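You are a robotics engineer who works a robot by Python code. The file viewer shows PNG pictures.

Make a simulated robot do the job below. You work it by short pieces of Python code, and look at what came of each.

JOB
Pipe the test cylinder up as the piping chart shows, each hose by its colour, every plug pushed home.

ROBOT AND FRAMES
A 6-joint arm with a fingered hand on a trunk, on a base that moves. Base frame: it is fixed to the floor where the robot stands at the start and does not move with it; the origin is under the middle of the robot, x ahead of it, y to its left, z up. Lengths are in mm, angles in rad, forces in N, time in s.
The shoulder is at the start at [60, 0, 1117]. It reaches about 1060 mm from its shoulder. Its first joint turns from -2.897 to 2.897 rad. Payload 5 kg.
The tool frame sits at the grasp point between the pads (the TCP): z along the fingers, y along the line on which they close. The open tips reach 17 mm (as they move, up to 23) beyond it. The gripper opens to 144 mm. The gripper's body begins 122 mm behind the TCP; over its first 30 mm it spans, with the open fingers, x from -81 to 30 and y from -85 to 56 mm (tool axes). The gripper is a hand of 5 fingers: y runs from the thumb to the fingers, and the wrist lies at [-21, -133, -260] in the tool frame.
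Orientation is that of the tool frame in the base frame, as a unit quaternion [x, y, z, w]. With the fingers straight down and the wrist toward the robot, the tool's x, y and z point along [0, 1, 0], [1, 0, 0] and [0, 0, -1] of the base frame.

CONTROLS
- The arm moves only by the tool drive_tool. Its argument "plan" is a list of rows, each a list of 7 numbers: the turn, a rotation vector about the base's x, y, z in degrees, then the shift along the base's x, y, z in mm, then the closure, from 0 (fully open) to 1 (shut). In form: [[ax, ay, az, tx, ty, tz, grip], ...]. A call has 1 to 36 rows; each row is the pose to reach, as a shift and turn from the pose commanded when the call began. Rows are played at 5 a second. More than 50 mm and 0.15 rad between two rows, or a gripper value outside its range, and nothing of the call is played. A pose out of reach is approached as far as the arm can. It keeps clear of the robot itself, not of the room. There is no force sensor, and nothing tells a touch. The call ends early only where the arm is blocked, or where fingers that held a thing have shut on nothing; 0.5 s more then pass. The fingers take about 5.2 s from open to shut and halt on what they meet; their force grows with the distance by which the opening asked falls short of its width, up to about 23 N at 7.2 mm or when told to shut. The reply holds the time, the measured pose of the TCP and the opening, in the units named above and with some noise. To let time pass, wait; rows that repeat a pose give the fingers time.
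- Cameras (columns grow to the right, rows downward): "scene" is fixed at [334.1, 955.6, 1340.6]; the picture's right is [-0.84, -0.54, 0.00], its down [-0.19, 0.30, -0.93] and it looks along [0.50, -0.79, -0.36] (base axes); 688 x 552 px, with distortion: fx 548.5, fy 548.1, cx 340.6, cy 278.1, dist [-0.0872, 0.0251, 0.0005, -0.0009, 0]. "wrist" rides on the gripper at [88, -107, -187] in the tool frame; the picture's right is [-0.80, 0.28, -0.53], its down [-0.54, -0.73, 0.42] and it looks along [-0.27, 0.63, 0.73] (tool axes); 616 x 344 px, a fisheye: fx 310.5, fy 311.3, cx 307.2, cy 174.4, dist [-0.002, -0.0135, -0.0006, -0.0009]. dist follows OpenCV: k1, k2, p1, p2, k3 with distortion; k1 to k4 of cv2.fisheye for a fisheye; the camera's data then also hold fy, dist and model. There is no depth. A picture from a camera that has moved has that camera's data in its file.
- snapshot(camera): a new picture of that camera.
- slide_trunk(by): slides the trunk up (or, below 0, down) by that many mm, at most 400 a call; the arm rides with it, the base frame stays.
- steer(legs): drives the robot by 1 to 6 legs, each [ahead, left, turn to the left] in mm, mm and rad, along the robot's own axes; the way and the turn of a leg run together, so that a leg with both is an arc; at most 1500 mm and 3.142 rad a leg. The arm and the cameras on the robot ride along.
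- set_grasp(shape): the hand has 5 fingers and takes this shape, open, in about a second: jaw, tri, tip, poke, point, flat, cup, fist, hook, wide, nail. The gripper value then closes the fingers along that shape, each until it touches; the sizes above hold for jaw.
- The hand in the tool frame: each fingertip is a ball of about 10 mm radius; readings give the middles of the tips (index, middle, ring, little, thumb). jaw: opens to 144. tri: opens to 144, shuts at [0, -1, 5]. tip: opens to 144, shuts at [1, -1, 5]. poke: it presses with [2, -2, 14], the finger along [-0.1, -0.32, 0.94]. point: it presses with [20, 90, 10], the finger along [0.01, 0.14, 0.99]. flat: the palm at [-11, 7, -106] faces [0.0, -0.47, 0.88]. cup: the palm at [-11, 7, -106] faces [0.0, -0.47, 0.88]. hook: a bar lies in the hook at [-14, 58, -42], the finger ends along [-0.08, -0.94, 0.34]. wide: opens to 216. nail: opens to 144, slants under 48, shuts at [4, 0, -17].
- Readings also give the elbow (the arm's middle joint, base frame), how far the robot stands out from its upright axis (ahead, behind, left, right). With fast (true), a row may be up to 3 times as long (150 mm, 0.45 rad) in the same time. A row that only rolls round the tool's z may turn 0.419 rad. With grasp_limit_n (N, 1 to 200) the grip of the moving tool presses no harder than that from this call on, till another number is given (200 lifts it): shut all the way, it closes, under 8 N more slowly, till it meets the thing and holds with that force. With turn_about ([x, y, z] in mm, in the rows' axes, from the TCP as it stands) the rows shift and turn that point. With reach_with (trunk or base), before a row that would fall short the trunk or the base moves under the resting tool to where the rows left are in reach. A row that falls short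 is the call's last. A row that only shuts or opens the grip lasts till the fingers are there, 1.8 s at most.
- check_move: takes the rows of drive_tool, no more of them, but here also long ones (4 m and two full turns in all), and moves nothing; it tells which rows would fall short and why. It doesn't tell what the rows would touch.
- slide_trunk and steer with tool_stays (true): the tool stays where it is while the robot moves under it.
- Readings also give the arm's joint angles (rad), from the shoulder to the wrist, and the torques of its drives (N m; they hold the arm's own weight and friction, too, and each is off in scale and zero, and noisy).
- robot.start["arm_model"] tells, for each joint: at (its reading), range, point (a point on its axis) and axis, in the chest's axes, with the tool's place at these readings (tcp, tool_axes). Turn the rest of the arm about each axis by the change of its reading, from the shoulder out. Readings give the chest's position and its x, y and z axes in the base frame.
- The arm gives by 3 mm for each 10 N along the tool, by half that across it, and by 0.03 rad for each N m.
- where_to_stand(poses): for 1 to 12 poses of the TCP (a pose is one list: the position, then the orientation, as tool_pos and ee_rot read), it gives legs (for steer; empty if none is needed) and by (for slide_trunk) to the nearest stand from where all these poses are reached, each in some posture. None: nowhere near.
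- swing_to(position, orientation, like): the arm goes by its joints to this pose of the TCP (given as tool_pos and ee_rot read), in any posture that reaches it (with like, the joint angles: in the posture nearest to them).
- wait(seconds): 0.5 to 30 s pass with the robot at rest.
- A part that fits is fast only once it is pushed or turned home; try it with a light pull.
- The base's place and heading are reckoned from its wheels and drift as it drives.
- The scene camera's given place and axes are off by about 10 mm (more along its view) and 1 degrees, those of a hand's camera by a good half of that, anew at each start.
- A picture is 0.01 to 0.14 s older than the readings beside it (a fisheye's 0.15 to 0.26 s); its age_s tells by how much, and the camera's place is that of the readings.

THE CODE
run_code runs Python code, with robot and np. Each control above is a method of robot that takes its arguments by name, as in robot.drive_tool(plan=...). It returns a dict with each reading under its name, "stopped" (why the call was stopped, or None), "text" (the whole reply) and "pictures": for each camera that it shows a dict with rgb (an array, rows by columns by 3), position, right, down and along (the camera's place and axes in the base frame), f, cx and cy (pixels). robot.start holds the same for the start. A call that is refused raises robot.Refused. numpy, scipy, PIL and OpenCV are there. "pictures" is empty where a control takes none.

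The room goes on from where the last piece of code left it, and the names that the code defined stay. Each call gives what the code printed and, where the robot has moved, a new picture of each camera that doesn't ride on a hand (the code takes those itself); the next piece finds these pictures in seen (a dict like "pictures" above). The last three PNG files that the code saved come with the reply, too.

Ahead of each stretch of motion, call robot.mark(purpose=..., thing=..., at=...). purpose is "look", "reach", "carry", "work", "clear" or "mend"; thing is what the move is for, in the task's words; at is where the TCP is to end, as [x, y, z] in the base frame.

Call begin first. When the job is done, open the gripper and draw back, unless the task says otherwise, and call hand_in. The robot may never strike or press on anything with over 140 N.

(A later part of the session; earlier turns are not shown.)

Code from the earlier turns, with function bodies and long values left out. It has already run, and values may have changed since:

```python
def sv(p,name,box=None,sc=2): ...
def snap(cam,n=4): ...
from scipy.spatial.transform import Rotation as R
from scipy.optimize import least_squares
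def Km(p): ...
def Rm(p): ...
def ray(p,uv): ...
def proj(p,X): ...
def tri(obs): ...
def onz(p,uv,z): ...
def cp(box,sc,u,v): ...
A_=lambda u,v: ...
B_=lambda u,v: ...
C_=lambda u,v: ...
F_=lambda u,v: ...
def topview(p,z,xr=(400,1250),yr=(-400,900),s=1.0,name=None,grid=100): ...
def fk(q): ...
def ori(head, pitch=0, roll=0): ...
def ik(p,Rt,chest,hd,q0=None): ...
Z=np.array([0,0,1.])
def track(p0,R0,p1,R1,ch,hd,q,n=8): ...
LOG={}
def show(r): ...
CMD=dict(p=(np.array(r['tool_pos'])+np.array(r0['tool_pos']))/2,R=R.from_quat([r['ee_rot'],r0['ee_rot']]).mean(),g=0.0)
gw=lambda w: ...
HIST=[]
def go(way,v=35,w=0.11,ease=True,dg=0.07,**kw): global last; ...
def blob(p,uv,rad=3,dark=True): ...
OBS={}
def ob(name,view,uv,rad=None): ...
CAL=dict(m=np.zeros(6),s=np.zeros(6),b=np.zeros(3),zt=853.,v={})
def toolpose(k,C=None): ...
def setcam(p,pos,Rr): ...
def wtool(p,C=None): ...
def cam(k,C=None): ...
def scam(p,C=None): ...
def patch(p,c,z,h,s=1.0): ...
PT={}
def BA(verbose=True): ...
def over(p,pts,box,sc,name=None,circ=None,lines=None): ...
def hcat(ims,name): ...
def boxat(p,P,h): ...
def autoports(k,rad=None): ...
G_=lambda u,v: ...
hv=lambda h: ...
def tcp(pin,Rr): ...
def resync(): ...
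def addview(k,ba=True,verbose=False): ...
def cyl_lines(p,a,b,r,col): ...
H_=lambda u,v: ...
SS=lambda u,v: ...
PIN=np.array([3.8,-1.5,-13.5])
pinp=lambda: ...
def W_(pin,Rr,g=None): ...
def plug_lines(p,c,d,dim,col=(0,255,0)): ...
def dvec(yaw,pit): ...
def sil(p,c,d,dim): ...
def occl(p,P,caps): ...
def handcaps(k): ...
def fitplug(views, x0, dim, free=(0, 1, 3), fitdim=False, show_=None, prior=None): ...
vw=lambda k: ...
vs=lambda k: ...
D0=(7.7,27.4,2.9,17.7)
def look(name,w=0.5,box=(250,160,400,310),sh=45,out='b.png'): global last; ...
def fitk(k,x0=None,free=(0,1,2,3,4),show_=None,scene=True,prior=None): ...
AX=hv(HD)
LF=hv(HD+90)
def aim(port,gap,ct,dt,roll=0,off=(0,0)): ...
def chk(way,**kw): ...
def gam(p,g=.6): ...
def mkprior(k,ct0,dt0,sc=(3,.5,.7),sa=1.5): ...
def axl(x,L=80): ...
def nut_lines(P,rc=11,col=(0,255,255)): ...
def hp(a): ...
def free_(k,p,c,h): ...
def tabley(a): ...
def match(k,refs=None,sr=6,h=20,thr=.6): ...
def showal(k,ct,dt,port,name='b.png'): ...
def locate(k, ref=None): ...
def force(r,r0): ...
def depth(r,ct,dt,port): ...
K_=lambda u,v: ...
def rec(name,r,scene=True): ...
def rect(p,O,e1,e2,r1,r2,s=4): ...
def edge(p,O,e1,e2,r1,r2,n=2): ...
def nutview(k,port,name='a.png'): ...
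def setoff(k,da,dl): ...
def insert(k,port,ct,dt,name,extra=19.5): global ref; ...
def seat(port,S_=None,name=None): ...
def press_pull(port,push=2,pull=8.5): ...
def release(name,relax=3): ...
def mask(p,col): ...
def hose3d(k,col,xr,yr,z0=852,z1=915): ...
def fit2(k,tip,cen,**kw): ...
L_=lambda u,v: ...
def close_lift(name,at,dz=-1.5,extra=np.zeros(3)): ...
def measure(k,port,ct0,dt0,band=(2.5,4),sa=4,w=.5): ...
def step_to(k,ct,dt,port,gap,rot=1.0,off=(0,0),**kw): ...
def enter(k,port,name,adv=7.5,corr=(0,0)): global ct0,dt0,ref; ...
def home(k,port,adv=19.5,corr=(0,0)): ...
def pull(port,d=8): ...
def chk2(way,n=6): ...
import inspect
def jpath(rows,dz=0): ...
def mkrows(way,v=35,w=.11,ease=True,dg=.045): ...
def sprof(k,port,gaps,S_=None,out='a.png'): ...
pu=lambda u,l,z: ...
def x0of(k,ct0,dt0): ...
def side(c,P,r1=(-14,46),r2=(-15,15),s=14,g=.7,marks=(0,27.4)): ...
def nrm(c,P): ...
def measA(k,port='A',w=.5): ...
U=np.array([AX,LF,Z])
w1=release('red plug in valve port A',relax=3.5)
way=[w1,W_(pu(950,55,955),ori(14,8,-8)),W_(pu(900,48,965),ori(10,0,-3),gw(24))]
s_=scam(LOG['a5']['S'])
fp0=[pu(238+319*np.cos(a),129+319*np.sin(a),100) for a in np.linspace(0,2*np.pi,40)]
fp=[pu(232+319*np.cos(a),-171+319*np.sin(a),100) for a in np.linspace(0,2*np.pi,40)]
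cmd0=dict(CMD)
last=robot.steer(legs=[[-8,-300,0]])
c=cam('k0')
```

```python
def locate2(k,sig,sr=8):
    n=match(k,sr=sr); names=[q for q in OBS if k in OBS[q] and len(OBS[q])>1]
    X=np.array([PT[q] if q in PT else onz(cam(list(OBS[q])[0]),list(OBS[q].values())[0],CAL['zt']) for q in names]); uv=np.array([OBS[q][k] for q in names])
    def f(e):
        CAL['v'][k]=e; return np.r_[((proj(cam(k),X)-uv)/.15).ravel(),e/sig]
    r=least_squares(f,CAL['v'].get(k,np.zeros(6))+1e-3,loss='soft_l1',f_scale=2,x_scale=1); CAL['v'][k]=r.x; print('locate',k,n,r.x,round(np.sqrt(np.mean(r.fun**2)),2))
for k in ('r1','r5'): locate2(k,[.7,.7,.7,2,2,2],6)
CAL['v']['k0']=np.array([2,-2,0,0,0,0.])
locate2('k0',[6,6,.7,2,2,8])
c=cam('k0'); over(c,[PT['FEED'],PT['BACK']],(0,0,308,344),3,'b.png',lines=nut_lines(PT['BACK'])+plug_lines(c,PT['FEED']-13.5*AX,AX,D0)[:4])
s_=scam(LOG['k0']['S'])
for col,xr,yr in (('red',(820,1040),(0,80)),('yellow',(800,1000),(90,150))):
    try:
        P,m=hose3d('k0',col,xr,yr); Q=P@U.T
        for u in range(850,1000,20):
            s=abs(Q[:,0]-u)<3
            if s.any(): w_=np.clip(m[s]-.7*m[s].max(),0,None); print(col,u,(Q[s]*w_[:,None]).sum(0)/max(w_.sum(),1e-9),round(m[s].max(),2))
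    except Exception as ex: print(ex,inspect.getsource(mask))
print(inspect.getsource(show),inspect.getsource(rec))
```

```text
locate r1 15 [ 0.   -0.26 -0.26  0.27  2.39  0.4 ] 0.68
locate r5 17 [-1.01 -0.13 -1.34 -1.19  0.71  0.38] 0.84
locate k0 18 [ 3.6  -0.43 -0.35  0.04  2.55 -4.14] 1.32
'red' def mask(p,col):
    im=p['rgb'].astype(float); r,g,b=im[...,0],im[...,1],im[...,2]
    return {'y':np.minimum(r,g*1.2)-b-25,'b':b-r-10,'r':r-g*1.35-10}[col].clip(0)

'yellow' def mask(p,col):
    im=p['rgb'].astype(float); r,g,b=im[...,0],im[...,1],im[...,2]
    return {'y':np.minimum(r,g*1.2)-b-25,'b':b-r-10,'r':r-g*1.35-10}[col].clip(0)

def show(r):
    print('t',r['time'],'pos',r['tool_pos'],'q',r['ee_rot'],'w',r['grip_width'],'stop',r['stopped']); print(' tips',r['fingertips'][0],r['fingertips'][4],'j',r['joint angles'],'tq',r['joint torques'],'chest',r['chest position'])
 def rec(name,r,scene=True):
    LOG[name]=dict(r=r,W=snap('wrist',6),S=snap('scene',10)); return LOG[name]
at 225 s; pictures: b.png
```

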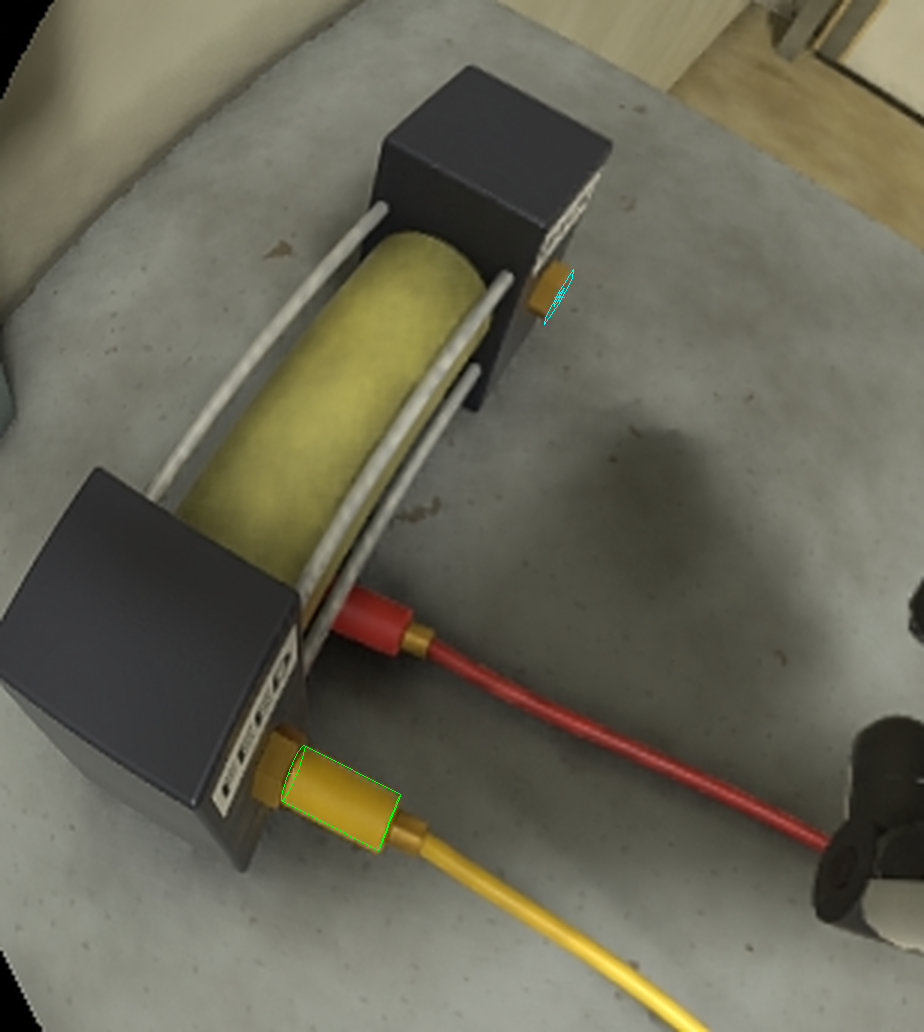

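```python
RO=R.from_euler('z',-.004); PO=np.array([924.1,24.2,0]); OFF=np.array([3.6,-.4,0]); TO=lambda p:RO.apply(np.array(p)-PO)+PO+OFF
_show=show
def show(r):
    if 'fixed' not in r:
        r['fixed']=1; r['tool_pos']=[round(float(v),1) for v in TO(r['tool_pos'])]; r['chest position']=[round(float(v),1) for v in TO(r['chest position'])]; r['ee_rot']=[round(float(v),4) for v in (RO*R.from_quat(r['ee_rot'])).as_quat()]
    _show(r)
def rec(name,r,scene=True):
    Wp=snap('wrist',8)
    for q in ('right','down','along'): Wp[q]=RO.apply(Wp[q])
    Wp['position']=TO(Wp['position']); LOG[name]=dict(r=r,W=Wp,S=snap('scene',12)); return LOG[name]
toolpose('k0'); last=dict(last); show(last)
pk,_=toolpose('k0'); pa,_=toolpose('a5')
CMD['p']=cmd0['p']+(pk-pa)*[1,1,0]; CMD['R']=R.from_euler('z',-.003)*cmd0['R']; print(CMD['p'],U@pinp())
for col,xr,yr in (('r',(820,1040),(0,80)),('y',(760,1000),(90,160))):
    P,m=hose3d('k0',col,xr,yr); Q=P@U.T
    for u in range(850,1000,20):
        s=abs(Q[:,0]-u)<3
        if s.any(): w_=np.clip(m[s]-.7*m[s].max(),0,None); print(col,u,(Q[s]*w_[:,None]).sum(0)/max(w_.sum(),1e-9),round(m[s].max(),2))
P,m=hose3d('a5','y',(760,1000),(90,170)); Q=P@U.T
for u in range(830,1000,20):
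    s=abs(Q[:,0]-u)<3; w_=np.clip(m[s]-.7*m[s].max(),0,None); print('y',u,(Q[s]*w_[:,None]).sum(0)/max(w_.sum(),1e-9),round(m[s].max(),2))
for i in range(76,85): print(i,HIST[i][0]['g'],HIST[i][1]['grip_width'],HIST[i][1]['fingertips'][0],HIST[i][1]['fingertips'][4],HIST[i][1]['time'],HIST[i][1]['stopped'])
```

```text
t 225.0 pos [927.7, 23.8, 951.7] q [0.996, 0.086, 0.0009, 0.026] w 25.2 stop None
 tips [2.8, 22.0, -15.7] [3.8, -23.1, -18.5] j [-0.091, 0.457, 0.0, 1.361, -1.262, 1.848, 1.321] tq [0.57, -27.98, 0.4, -15.83, -2.29, -0.49, 0.11] chest [275.8, -90.1, 967.6]
[929.17  21.46 951.6 ] [ 898.02 -252.56  965.  ]
r 850 [0. 0. 0.] 0.0
r 870 [ 870.73 -245.76  853.51] 33.61
r 890 [ 889.92 -247.71  853.38] 36.08
r 910 [ 910.27 -248.82  853.45] 27.11
r 930 [ 927.93 -249.88  854.81] 17.63
r 950 [0. 0. 0.] 0.0
r 970 [ 972.3  -246.86  856.98] 17.9
r 990 [ 990.01 -248.59  857.48] 37.45
y 850 [0. 0. 0.] 0.0
y 870 [0. 0. 0.] 0.0
y 890 [ 892.74 -168.01  873.93] 18.96
y 910 [ 910.01 -168.27  887.25] 132.72
y 930 [ 929.72 -174.57  889.68] 119.13
y 950 [ 949.92 -178.81  893.95] 110.64
y 970 [ 969.73 -181.73  898.07] 92.3
y 990 [ 987.72 -184.24  899.66] 67.71
y 830 [ 830.44 -146.35  857.94] 113.17
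y 850 [ 850.02 -138.91  874.43] 115.75
y 870 [ 870.03 -135.96  888.21] 113.92
y 890 [ 889.93 -151.58  889.4 ] 116.78
y 910 [ 909.89 -165.1   889.18] 118.64
y 930 [ 929.6  -179.35  886.59] 112.58
y 950 [ 947.7 -198.6  880. ] 57.77
y 970 [ 972.21 -155.14  913.39] 30.92
y 990 [ 990.38 -169.16  910.66] 103.33
76 0.8194444444444444 26.3 [2.4, 22.9, -16.0] [3.1, -24.8, -18.2] 139.8 None
77 0.8472222222222222 22.8 [3.7, 21.2, -16.3] [2.4, -22.3, -17.7] 143.8 None
78 0.8472222222222222 22.8 [3.7, 21.2, -16.3] [2.4, -22.3, -17.7] 145.6 None
79 1.0 0.0 [6.1, 8.0, -15.1] [3.8, -13.5, -17.1] 147.5 None
80 1.0 0.0 [6.1, 8.0, -15.1] [3.8, -13.5, -17.1] 152.5 None
81 1.0 0.0 [6.1, 8.0, -15.1] [3.8, -13.5, -17.1] 158.5 None
82 0.8263888888888888 16.9 [2.9, 21.4, -16.8] [3.5, -21.8, -17.6] 159.2 None
83 0.8263888888888888 25.9 [4.5, 22.7, -15.8] [2.9, -24.2, -18.3] 159.6 None
84 0.8263888888888888 26.2 [4.5, 22.7, -15.8] [2.9, -24.2, -18.3] 160.5 None
at 225 s; pictures: none, as the robot has not moved
```

```python
pin=pu(908,-248.6,857.5); Rg=ori(11,0,-3)
robot.mark(purpose='reach',thing='red hose behind its free plug',at=[float(v) for v in tcp(pin,Rg).round()])
go([W_(pin+[0,0,30],Rg,gw(19)),W_(pin+[0,0,8],Rg),W_(pin+[0,0,1],Rg)],v=14)
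look('k1'); locate2('k1',[.7,.7,.7,2,2,2],6)
p,Rt=toolpose('k1'); print(U@(p+Rt.apply(PIN)))
```

```text
t 227.2 pos [937.3, 31.1, 844.4] q [0.9953, 0.094, 0.003, 0.025] w 19.8 stop None
 tips [3.4, 19.7, -16.0] [2.6, -20.8, -16.1] j [-0.096, 0.56, 0.0, 1.471, -1.178, 1.616, 1.553] tq [0.96, -30.31, -0.14, -14.56, -2.03, -0.07, 0.17] chest [275.9, -90.1, 967.6]
 rows 9 err [-0.3   2.97 -0.7 ] [ 0.13 -0.05 -0.21]
t 227.7 pos [937.3, 30.9, 844.6] q [0.9952, 0.094, 0.004, 0.025] w 19.8 stop None
 tips [3.4, 19.7, -16.0] [2.6, -20.8, -16.1] j [-0.096, 0.56, 0.0, 1.471, -1.178, 1.616, 1.553] tq [0.32, -30.23, 0.7, -15.72, -2.15, 0.02, 0.11] chest [275.9, -90.1, 967.6]
pinch at [940.6   33.75 858.01] cmd [940.91  31.02 858.5 ]
locate k1 12 [-1.87  0.62  0.61 -0.35  0.52  1.04] 1.55
[ 906.92 -244.75  858.62]
at 228 s; pictures: scene, b.png
```

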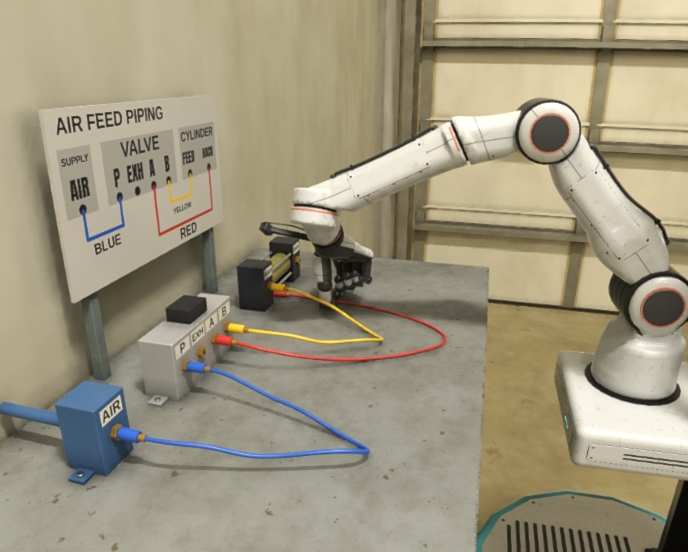

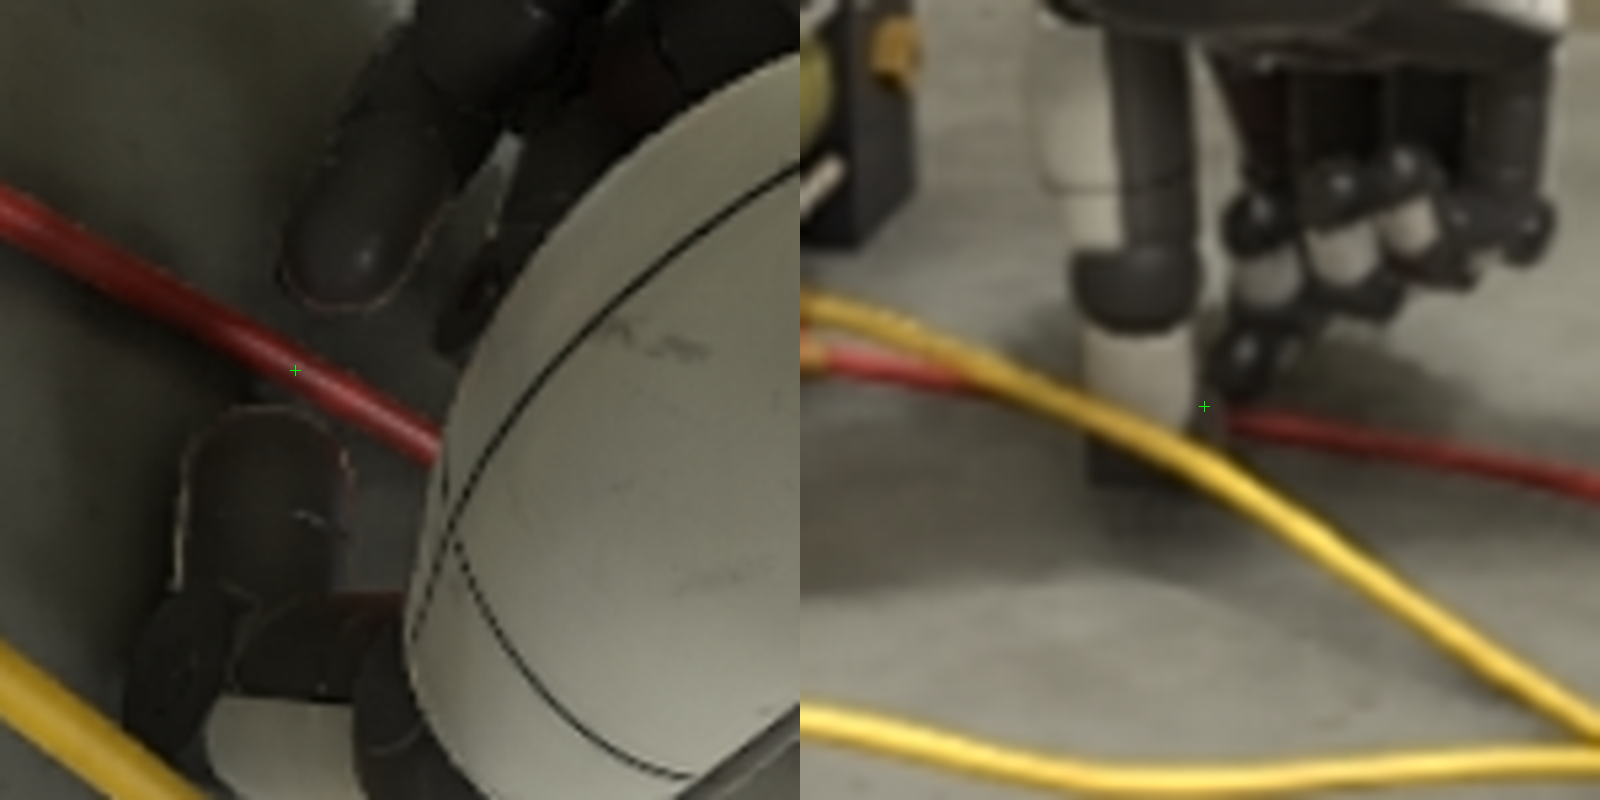

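```python
go([(CMD['p']-2.5*LF-2.2*Z,None,1.0)],dg=1,grasp_limit_n=5)
if last['grip_width']>3: go([(None,None,1.0)],dg=1)
robot.mark(purpose='work',thing='draw the free red plug out from under the cylinder',at=[float(v) for v in tcp(pu(820,-312,860),ori(5,0,-3)).round()])
go([(CMD['p']+4*Z-3*AX,None,None),(CMD['p']+6*Z-18*AX,None,None)],v=8,grasp_limit_n=7)
look('k2',w=0)
```

```text
t 228.4 pos [939.1, 28.6, 844.6] q [0.9952, 0.095, 0.0039, 0.025] w 8.5 stop None
 tips [5.3, 13.1, -16.0] [3.5, -16.0, -17.5] j [-0.091, 0.559, 0.0, 1.475, -1.176, 1.606, 1.555] tq [0.53, -27.81, 0.36, -13.37, -1.84, 0.1, 0.12] chest [275.7, -90.1, 967.7]
 rows 1 err [0.76 2.86 1.7 ] [ 0.14 -0.15 -0.09]
t 229.1 pos [939.1, 28.5, 845.3] q [0.9952, 0.094, 0.005, 0.025] w 0.1 stop None
 tips [5.7, 7.1, -15.4] [3.0, -12.1, -17.3] j [-0.091, 0.559, 0.0, 1.475, -1.178, 1.607, 1.557] tq [-0.38, -26.02, 0.59, -12.83, -1.24, -0.04, 0.08] chest [275.6, -90.2, 967.7]
 rows 1 err [0.76 2.76 2.4 ] [ 0.15 -0.28 -0.2 ]
t 230.2 pos [921.2, 23.5, 847.9] q [0.9953, 0.094, 0.003, 0.025] w 0.1 stop None
 tips [5.7, 7.1, -15.4] [3.0, -12.1, -17.3] j [-0.096, 0.506, 0.0, 1.546, -1.173, 1.592, 1.578] tq [-0.44, -28.62, 0.5, -15.31, -2.26, 0.14, 0.1] chest [275.9, -90.1, 967.6]
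 rows 3 err [ 0.06  3.08 -1.  ] [ 0.13 -0.05 -0.21]
pinch at [924.5   26.34 861.32] cmd [924.45  23.31 862.3 ]
at 230 s; pictures: scene, b.png
```

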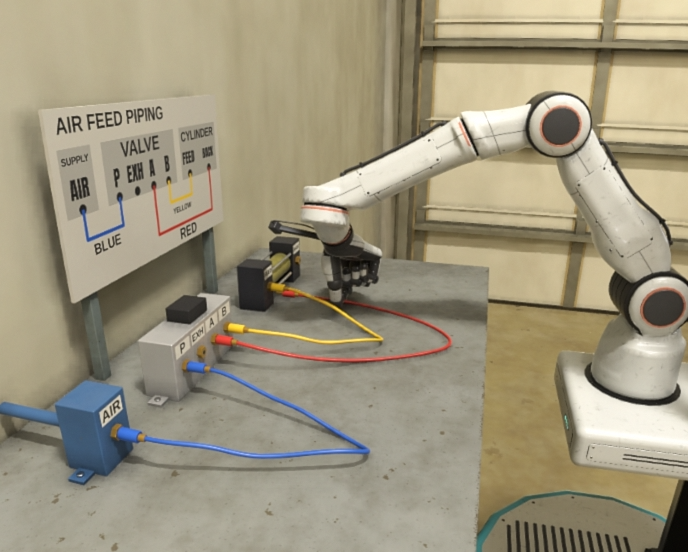

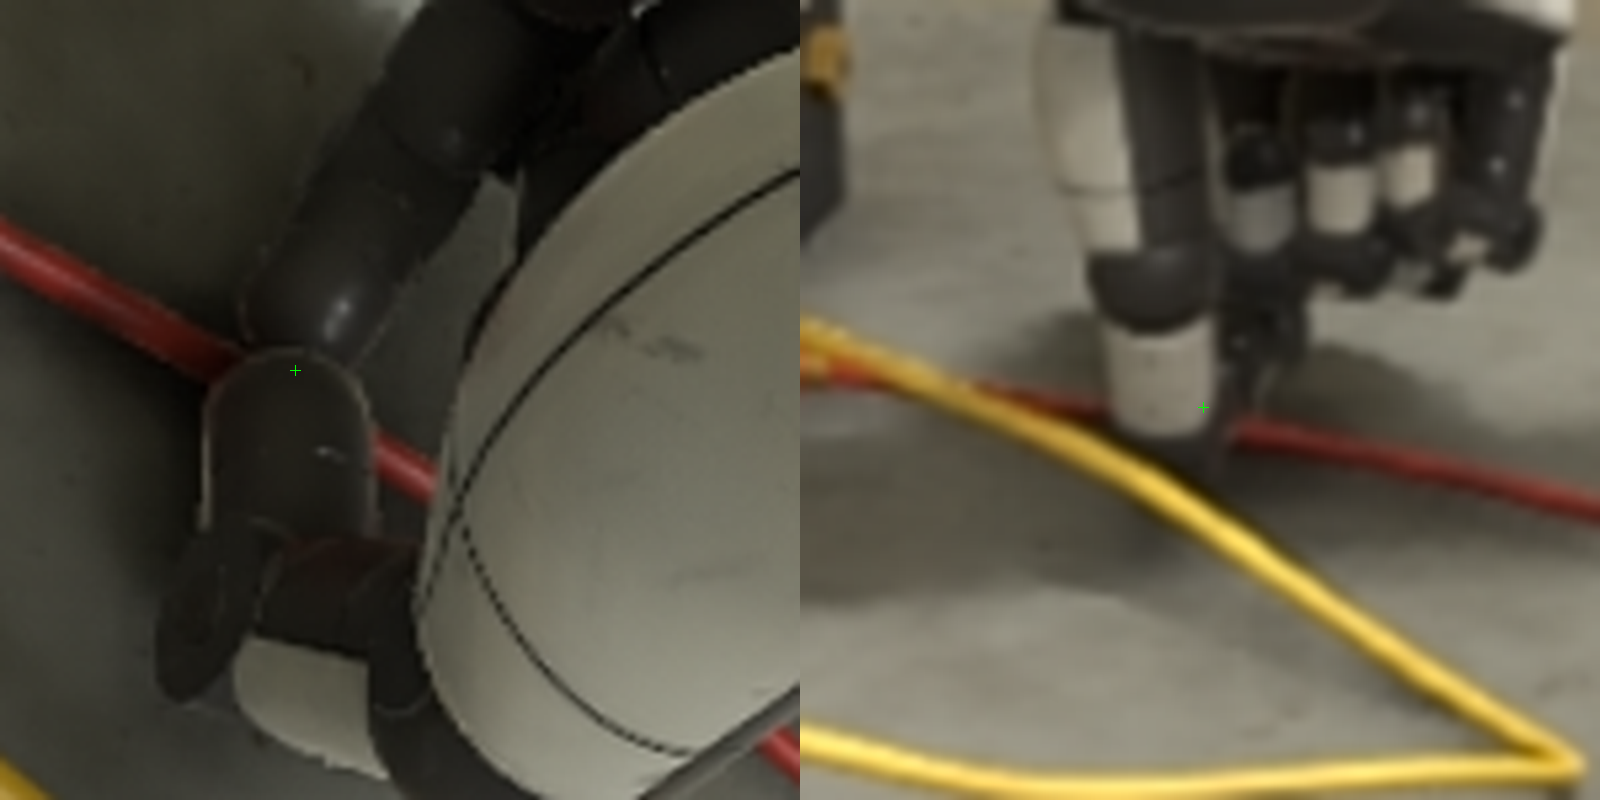

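```python
CMD['p']=CMD['p']+[0,2.5,0]
go([W_(pu(858,-270,862),ori(9,0,-3)),W_(pu(825,-310,860),ori(5,0,-3))],v=12)
look('k3',w=0,out=None); sv(gam(LOG['k3']['W'],.8),'b.png',None,2.5); sv(gam(LOG['k3']['S'],.8),'a.png',(220,220,500,380),6)
```

```text
t 232.5 pos [876.3, -55.0, 847.4] q [0.9987, 0.043, 0.0009, 0.028] w 0.1 stop None
 tips [5.7, 7.1, -15.4] [3.0, -12.1, -17.3] j [0.009, 0.372, 0.0, 1.754, -1.161, 1.525, 1.653] tq [0.76, -24.58, 1.15, -13.85, -2.25, 0.17, 0.09] chest [275.7, -90.3, 967.6]
 rows 9 err [ 0.12 -0.3   0.8 ] [-0.21  0.02 -0.07]
pinch at [879.89 -52.44 860.8 ] cmd [879.77 -52.18 860.  ]
at 232 s; pictures: scene, b.png, a.png
```

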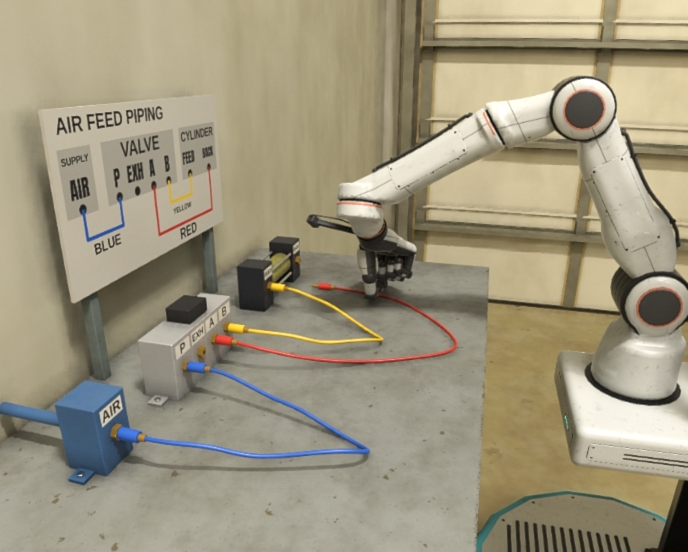

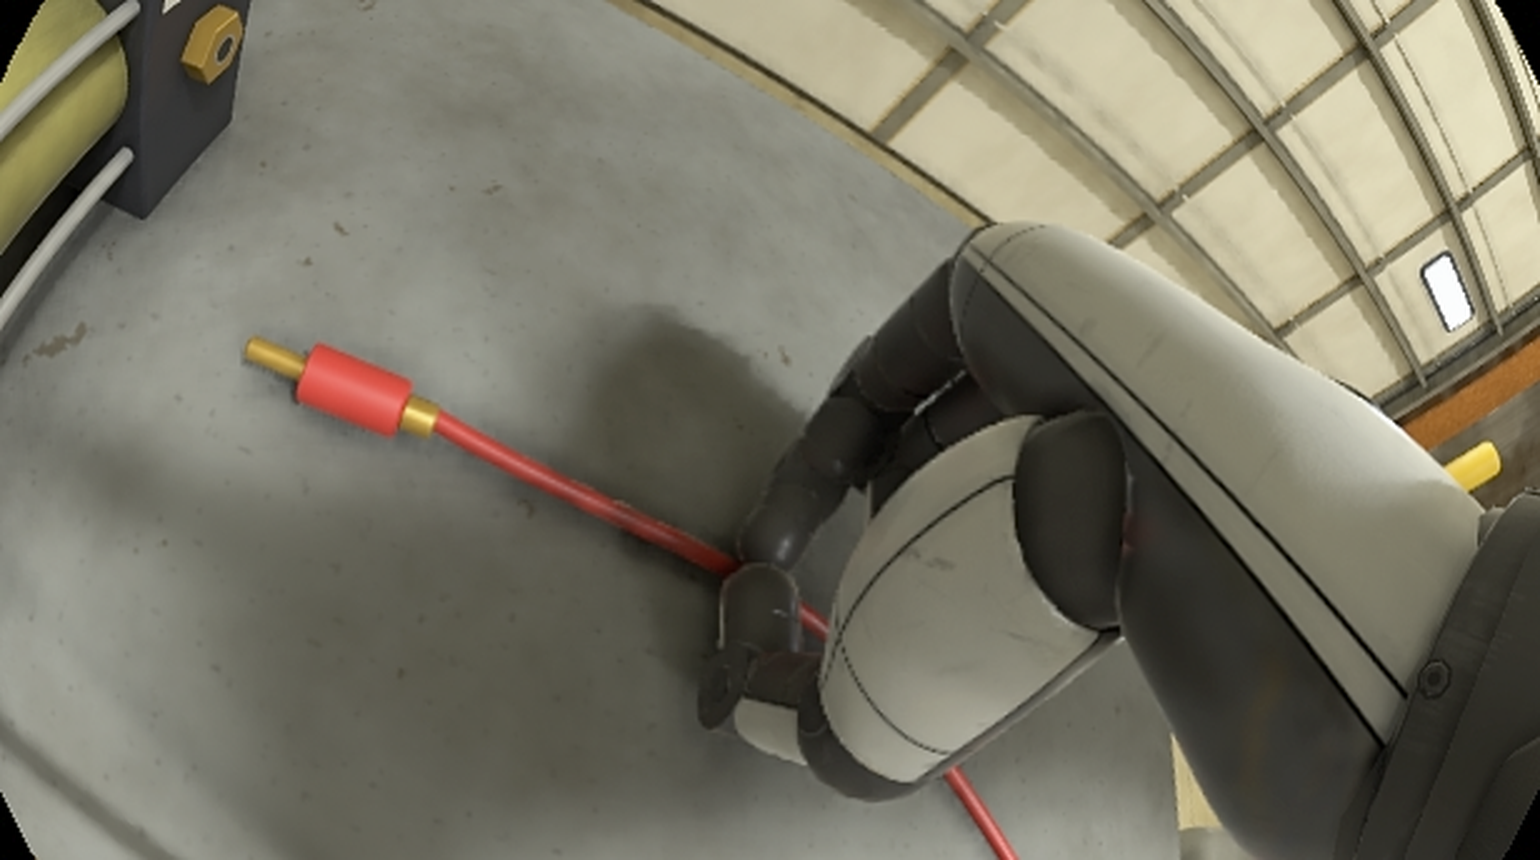

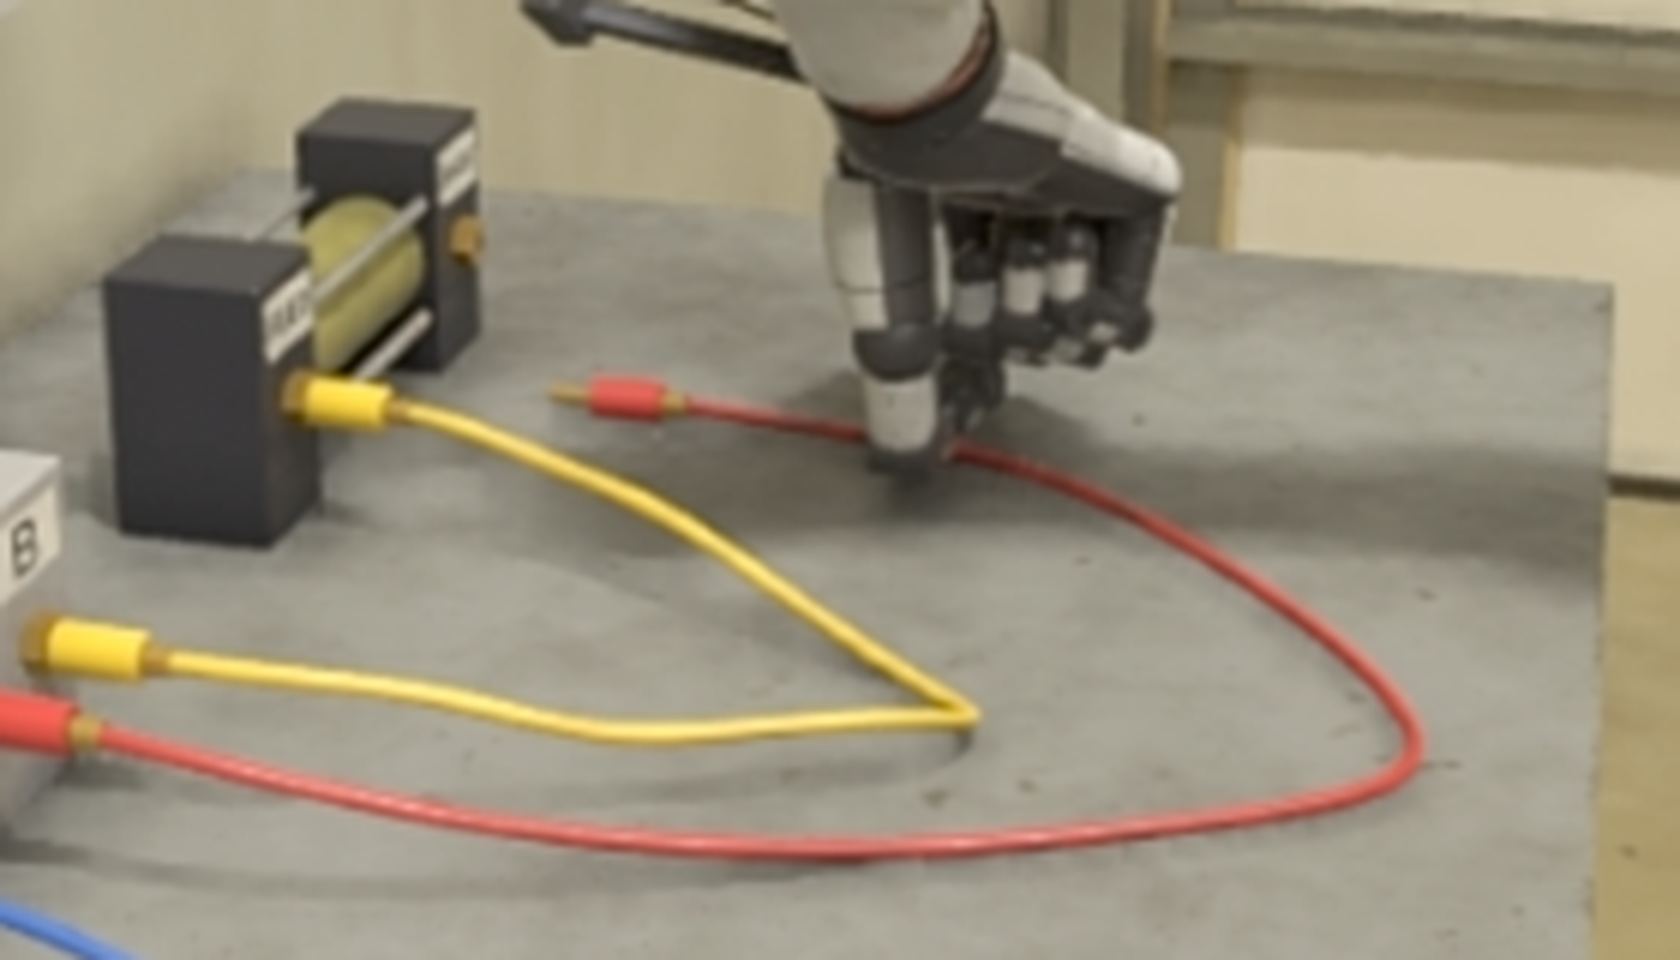

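```python
robot.mark(purpose='clear',thing='red hose',at=[float(v) for v in (CMD['p']+15*Z).round()])
go([(CMD['p']-1*Z,None,gw(25))],dg=1)
look('k4',out=None); locate2('k4',[1.5,1.5,.7,2,2,3],6)
x=fit2('k4',(np.array((250,348))+.5)/2.5-.5,(np.array((355,390))+.5)/2.5-.5,show_='a.png'); print(U@x[:3])
c=cam('k4'); over(gam(c),[PT['BACK']],(55,0,115,45),14,'b.png',lines=nut_lines(PT['BACK']))
```

```text
t 233.1 pos [876.7, -54.7, 844.7] q [0.9987, 0.043, 0.0009, 0.028] w 14.2 stop None
 tips [4.9, 19.1, -16.1] [2.5, -19.9, -16.7] j [0.007, 0.377, 0.0, 1.752, -1.162, 1.527, 1.655] tq [0.63, -25.67, 0.85, -14.49, -1.94, 0.25, 0.03] chest [275.8, -90.3, 967.6]
 rows 1 err [ 0.52  0.   -0.9 ] [-0.21  0.02 -0.07]
t 233.6 pos [876.7, -54.7, 845.0] q [0.9987, 0.043, 0.0009, 0.028] w 25.3 stop None
 tips [3.6, 23.3, -15.9] [1.9, -23.9, -17.8] j [0.007, 0.375, 0.0, 1.752, -1.162, 1.525, 1.655] tq [0.17, -25.53, 0.83, -14.07, -2.06, 0.3, 0.28] chest [275.7, -90.3, 967.6]
pinch at [880.3  -52.12 858.39] cmd [879.77 -52.18 859.  ]
locate k4 16 [-1.65  0.61  0.75  1.4  -0.55  0.55] 2.13
fit [1004.56  -35.27  858.87    6.8     0.      7.7    27.4     2.9    17.7 ] n [46, 46] rms 0.36
[ 949.2  -330.74  858.87]
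at 234 s; pictures: scene, a.png, b.png
```

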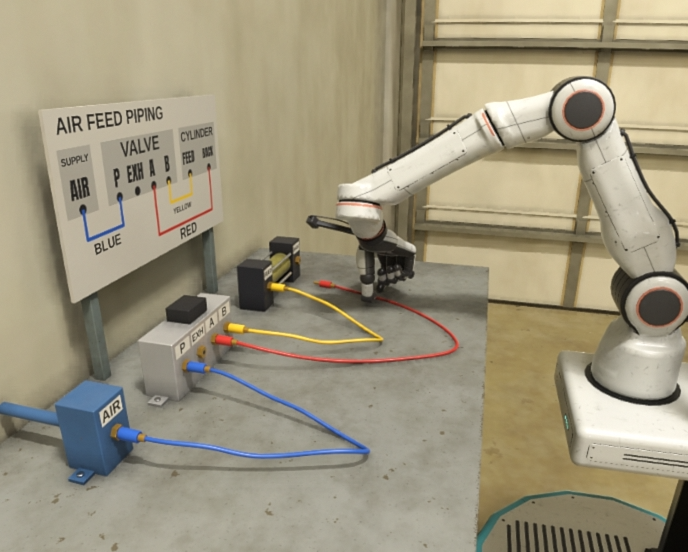

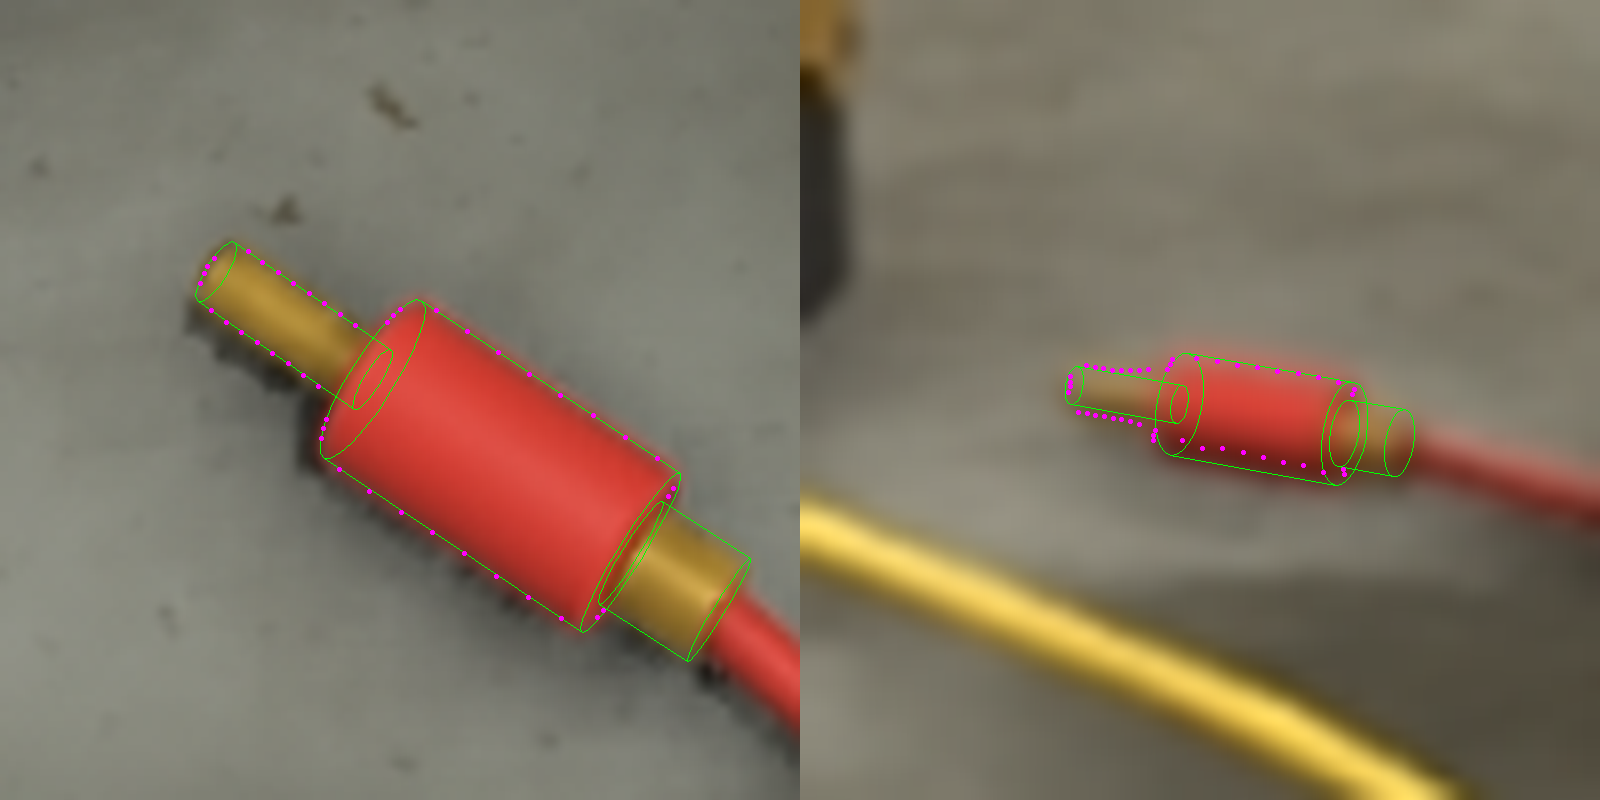

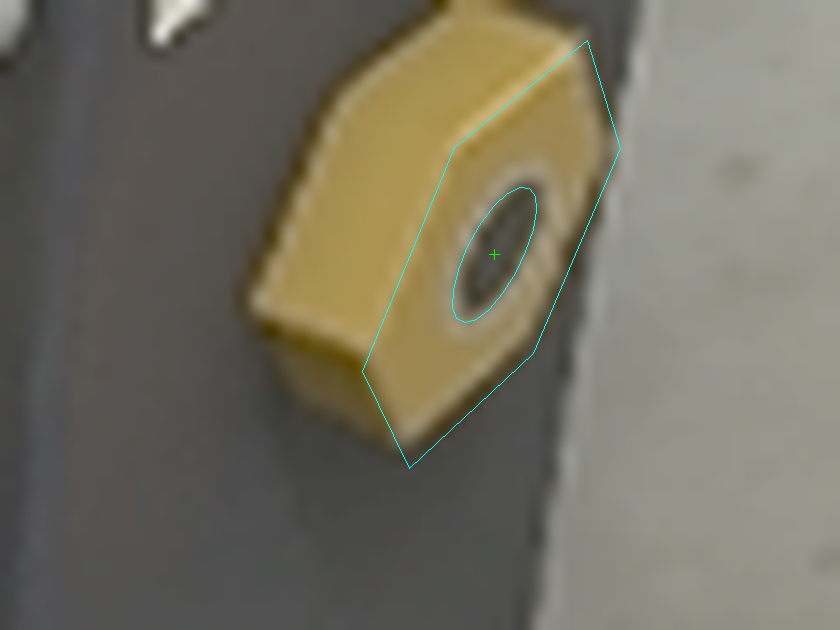

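```python
OFF=OFF+[-1.5,.5,0]; CMD['p']=CMD['p']+[-1.5,.5,0]
x=fitplug([vw('k4')],[*x[:2],858.3,x[3],0],D0,free=(0,1,3))
h=x[3]; pin=x[:3]-3.3*hv(h); pin[2]=857.4; Rg=ori(h-3,10,-3); p0=pinp()
robot.mark(purpose='reach',thing='second plug of the red hose',at=[float(v) for v in tcp(pin,Rg).round()])
go([W_(p0+[6,-1,15],ori(5,1,-3)),W_((p0+pin)/2+[0,0,27],ori(5,6,-3)),W_(pin-3*hv(h)+[0,0,19],Rg),W_(pin,Rg)],v=13)
look('k5')
x,_,_=fitk('k5',free=(0,1,3),x0=x[:5],scene=False)
```

```text
fit [1004.77  -35.61  858.3     6.81    0.      7.7    27.4     2.9    17.7 ] n [46] rms 0.17
t 236.9 pos [999.5, -39.5, 853.1] q [0.9945, 0.036, 0.0939, 0.0282] w 25.9 stop None
 tips [3.7, 18.8, -20.2] [1.9, -23.9, -17.8] j [0.026, 0.595, 0.0, 1.424, -1.206, 1.471, 1.735] tq [0.48, -18.2, 1.24, -7.69, 0.47, -0.41, -0.31] chest [273.6, -89.2, 967.5]
 rows 14 err [-0.74 -1.18  9.56] [-0.56 -0.71  0.04]
t 237.4 pos [1000.4, -38.8, 855.0] q [0.9944, 0.036, 0.095, 0.0302] w 24.3 stop None
 tips [4.6, 20.0, -18.1] [1.9, -23.9, -17.8] j [0.023, 0.593, 0.0, 1.424, -1.21, 1.475, 1.737] tq [1.6, -16.26, 0.92, -7.09, 0.41, -0.08, -0.32] chest [273.5, -89.0, 967.4]
pinch at [1001.44  -36.3   868.84] cmd [1001.49  -36.    857.4 ]
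fit [1008.5   -33.15  858.3     1.81    0.      7.7    27.4     2.9    17.7 ] n [0] rms 0.0
 in tool [ 8.99 -4.87 -1.98] dir deg [ 1.96 10.92] tip [39.8  -3.8   3.97]
at 237 s; pictures: scene, b.png
```

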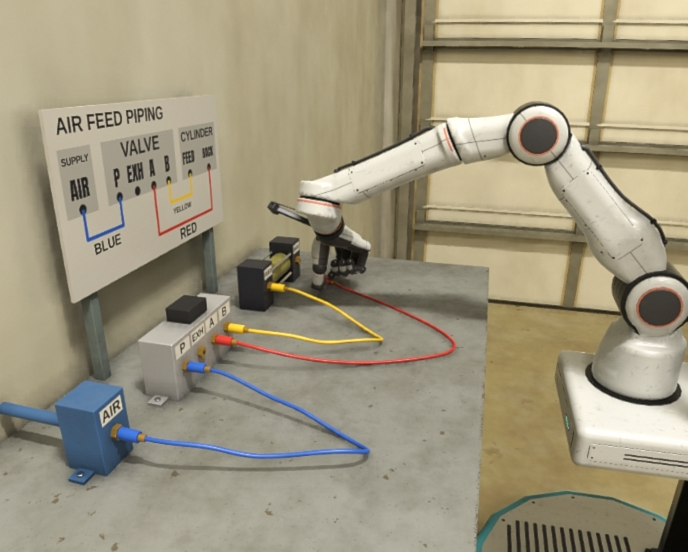

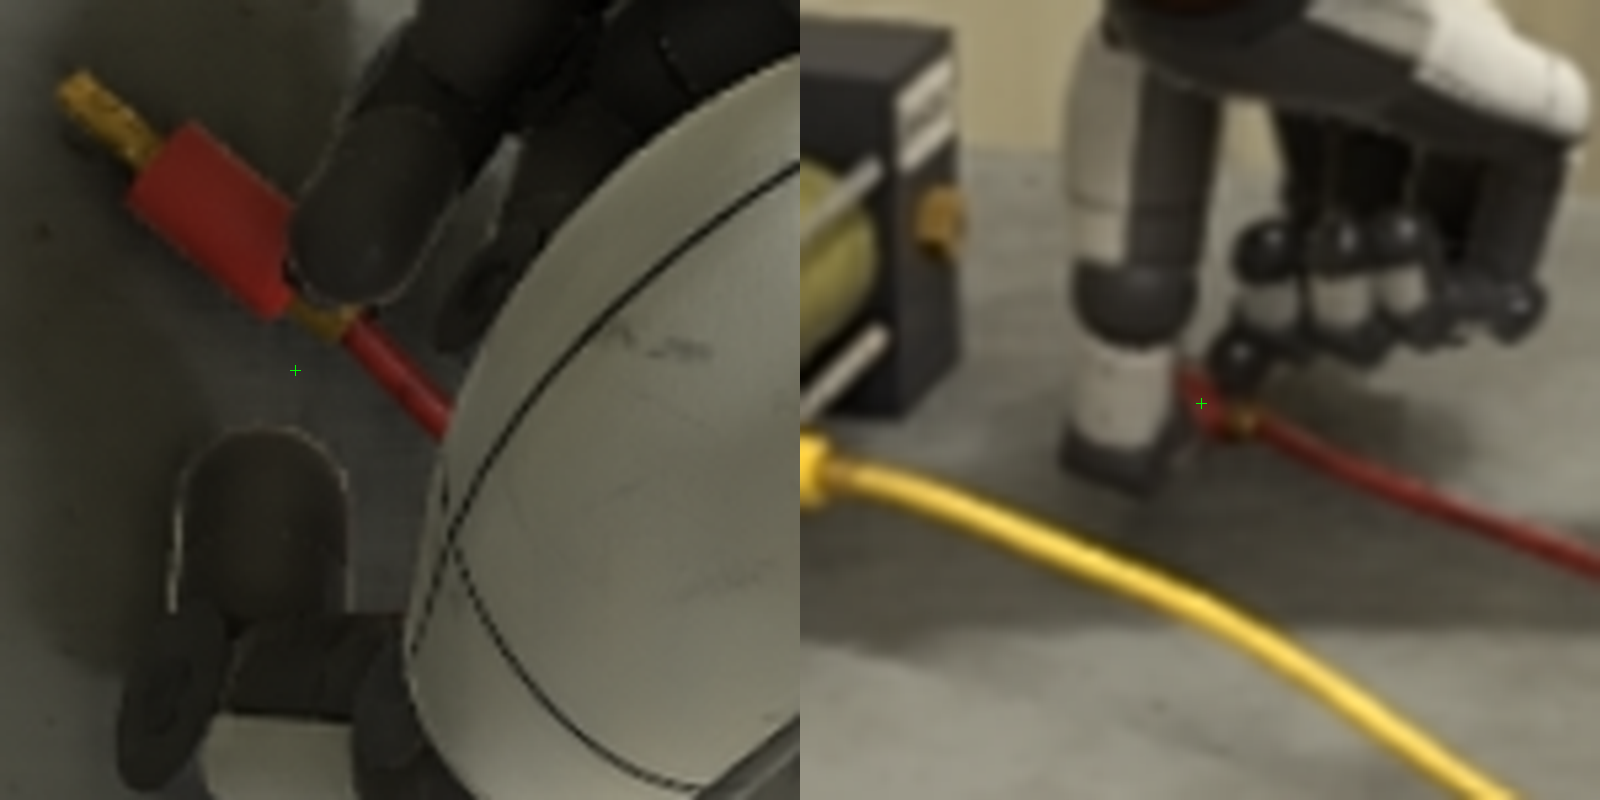

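```python
print('F',force(last,LOG['k1']['r']))
px=lambda u,v:(np.array([u,v])+.5)/(800/150)-.5+[250,160]
c=cam('k5'); a=onz(c,px(72,84),858.3); b=onz(c,px(232,222),858.3); d=a-b
x=fitplug([vw('k5')],[*b,np.degrees(np.arctan2(d[1],d[0])),0],D0,free=(0,1,3)); print(U@x[:3])
h=x[3]; pin=x[:3]-3.3*hv(h); pin[2]=857.4; Rg=ori(h-3,10,-3)
robot.mark(purpose='mend',thing='second plug of the red hose',at=[float(v) for v in tcp(pin,Rg).round()])
way=[(CMD['p']+19*Z,None,None),W_(pin+[0,0,21],Rg)]
chk2(way); go(way,v=9,w=.08)
look('k6')
x,_,_=fitk('k6',free=(0,1,3),x0=x[:5],scene=False)
```

```text
F [  4.01  -2.84 -22.64]
fit [1017.66  -61.25  858.3   -12.68    0.      7.7    27.4     2.9    17.7 ] n [42] rms 0.4
[ 954.04 -359.44  858.3 ]
[ 0.03  0.59  0.    1.4  -1.2   1.5   1.69] 0.0 1.47
[ 0.07  0.78  0.    1.09 -1.27  1.87  1.67] 0.0 1.56
t 239.6 pos [1010.9, -64.1, 864.7] q [0.9867, -0.135, 0.0829, 0.0362] w 26.2 stop None
 tips [2.8, 22.8, -15.8] [1.9, -23.9, -17.8] j [0.066, 0.764, 0.0, 1.107, -1.267, 1.866, 1.672] tq [0.39, -34.91, 0.2, -14.97, -2.15, -0.41, 0.17] chest [274.8, -89.0, 968.1]
 rows 8 err [-1.59 -1.81  0.16] [ 0.18 -0.05 -0.14]
t 240.1 pos [1010.9, -63.9, 864.4] q [0.9868, -0.135, 0.0819, 0.0372] w 26.2 stop None
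 tips [2.8, 22.8, -15.8] [1.9, -23.9, -17.8] j [0.066, 0.764, 0.0, 1.108, -1.269, 1.864, 1.672] tq [0.39, -34.36, 1.01, -15.56, -2.2, -0.44, 0.17] chest [274.8, -89.0, 968.1]
pinch at [1012.88  -62.15  878.26] cmd [1014.44  -60.53  878.4 ]
fit [1017.05  -66.72  858.3   -14.94    0.      7.7    27.4     2.9    17.7 ] n [39] rms 0.39
 in tool [5.54 0.72 7.2 ] dir deg [-0.89  9.82] tip [36.47  0.24 12.56]
at 240 s; pictures: scene, b.png
```

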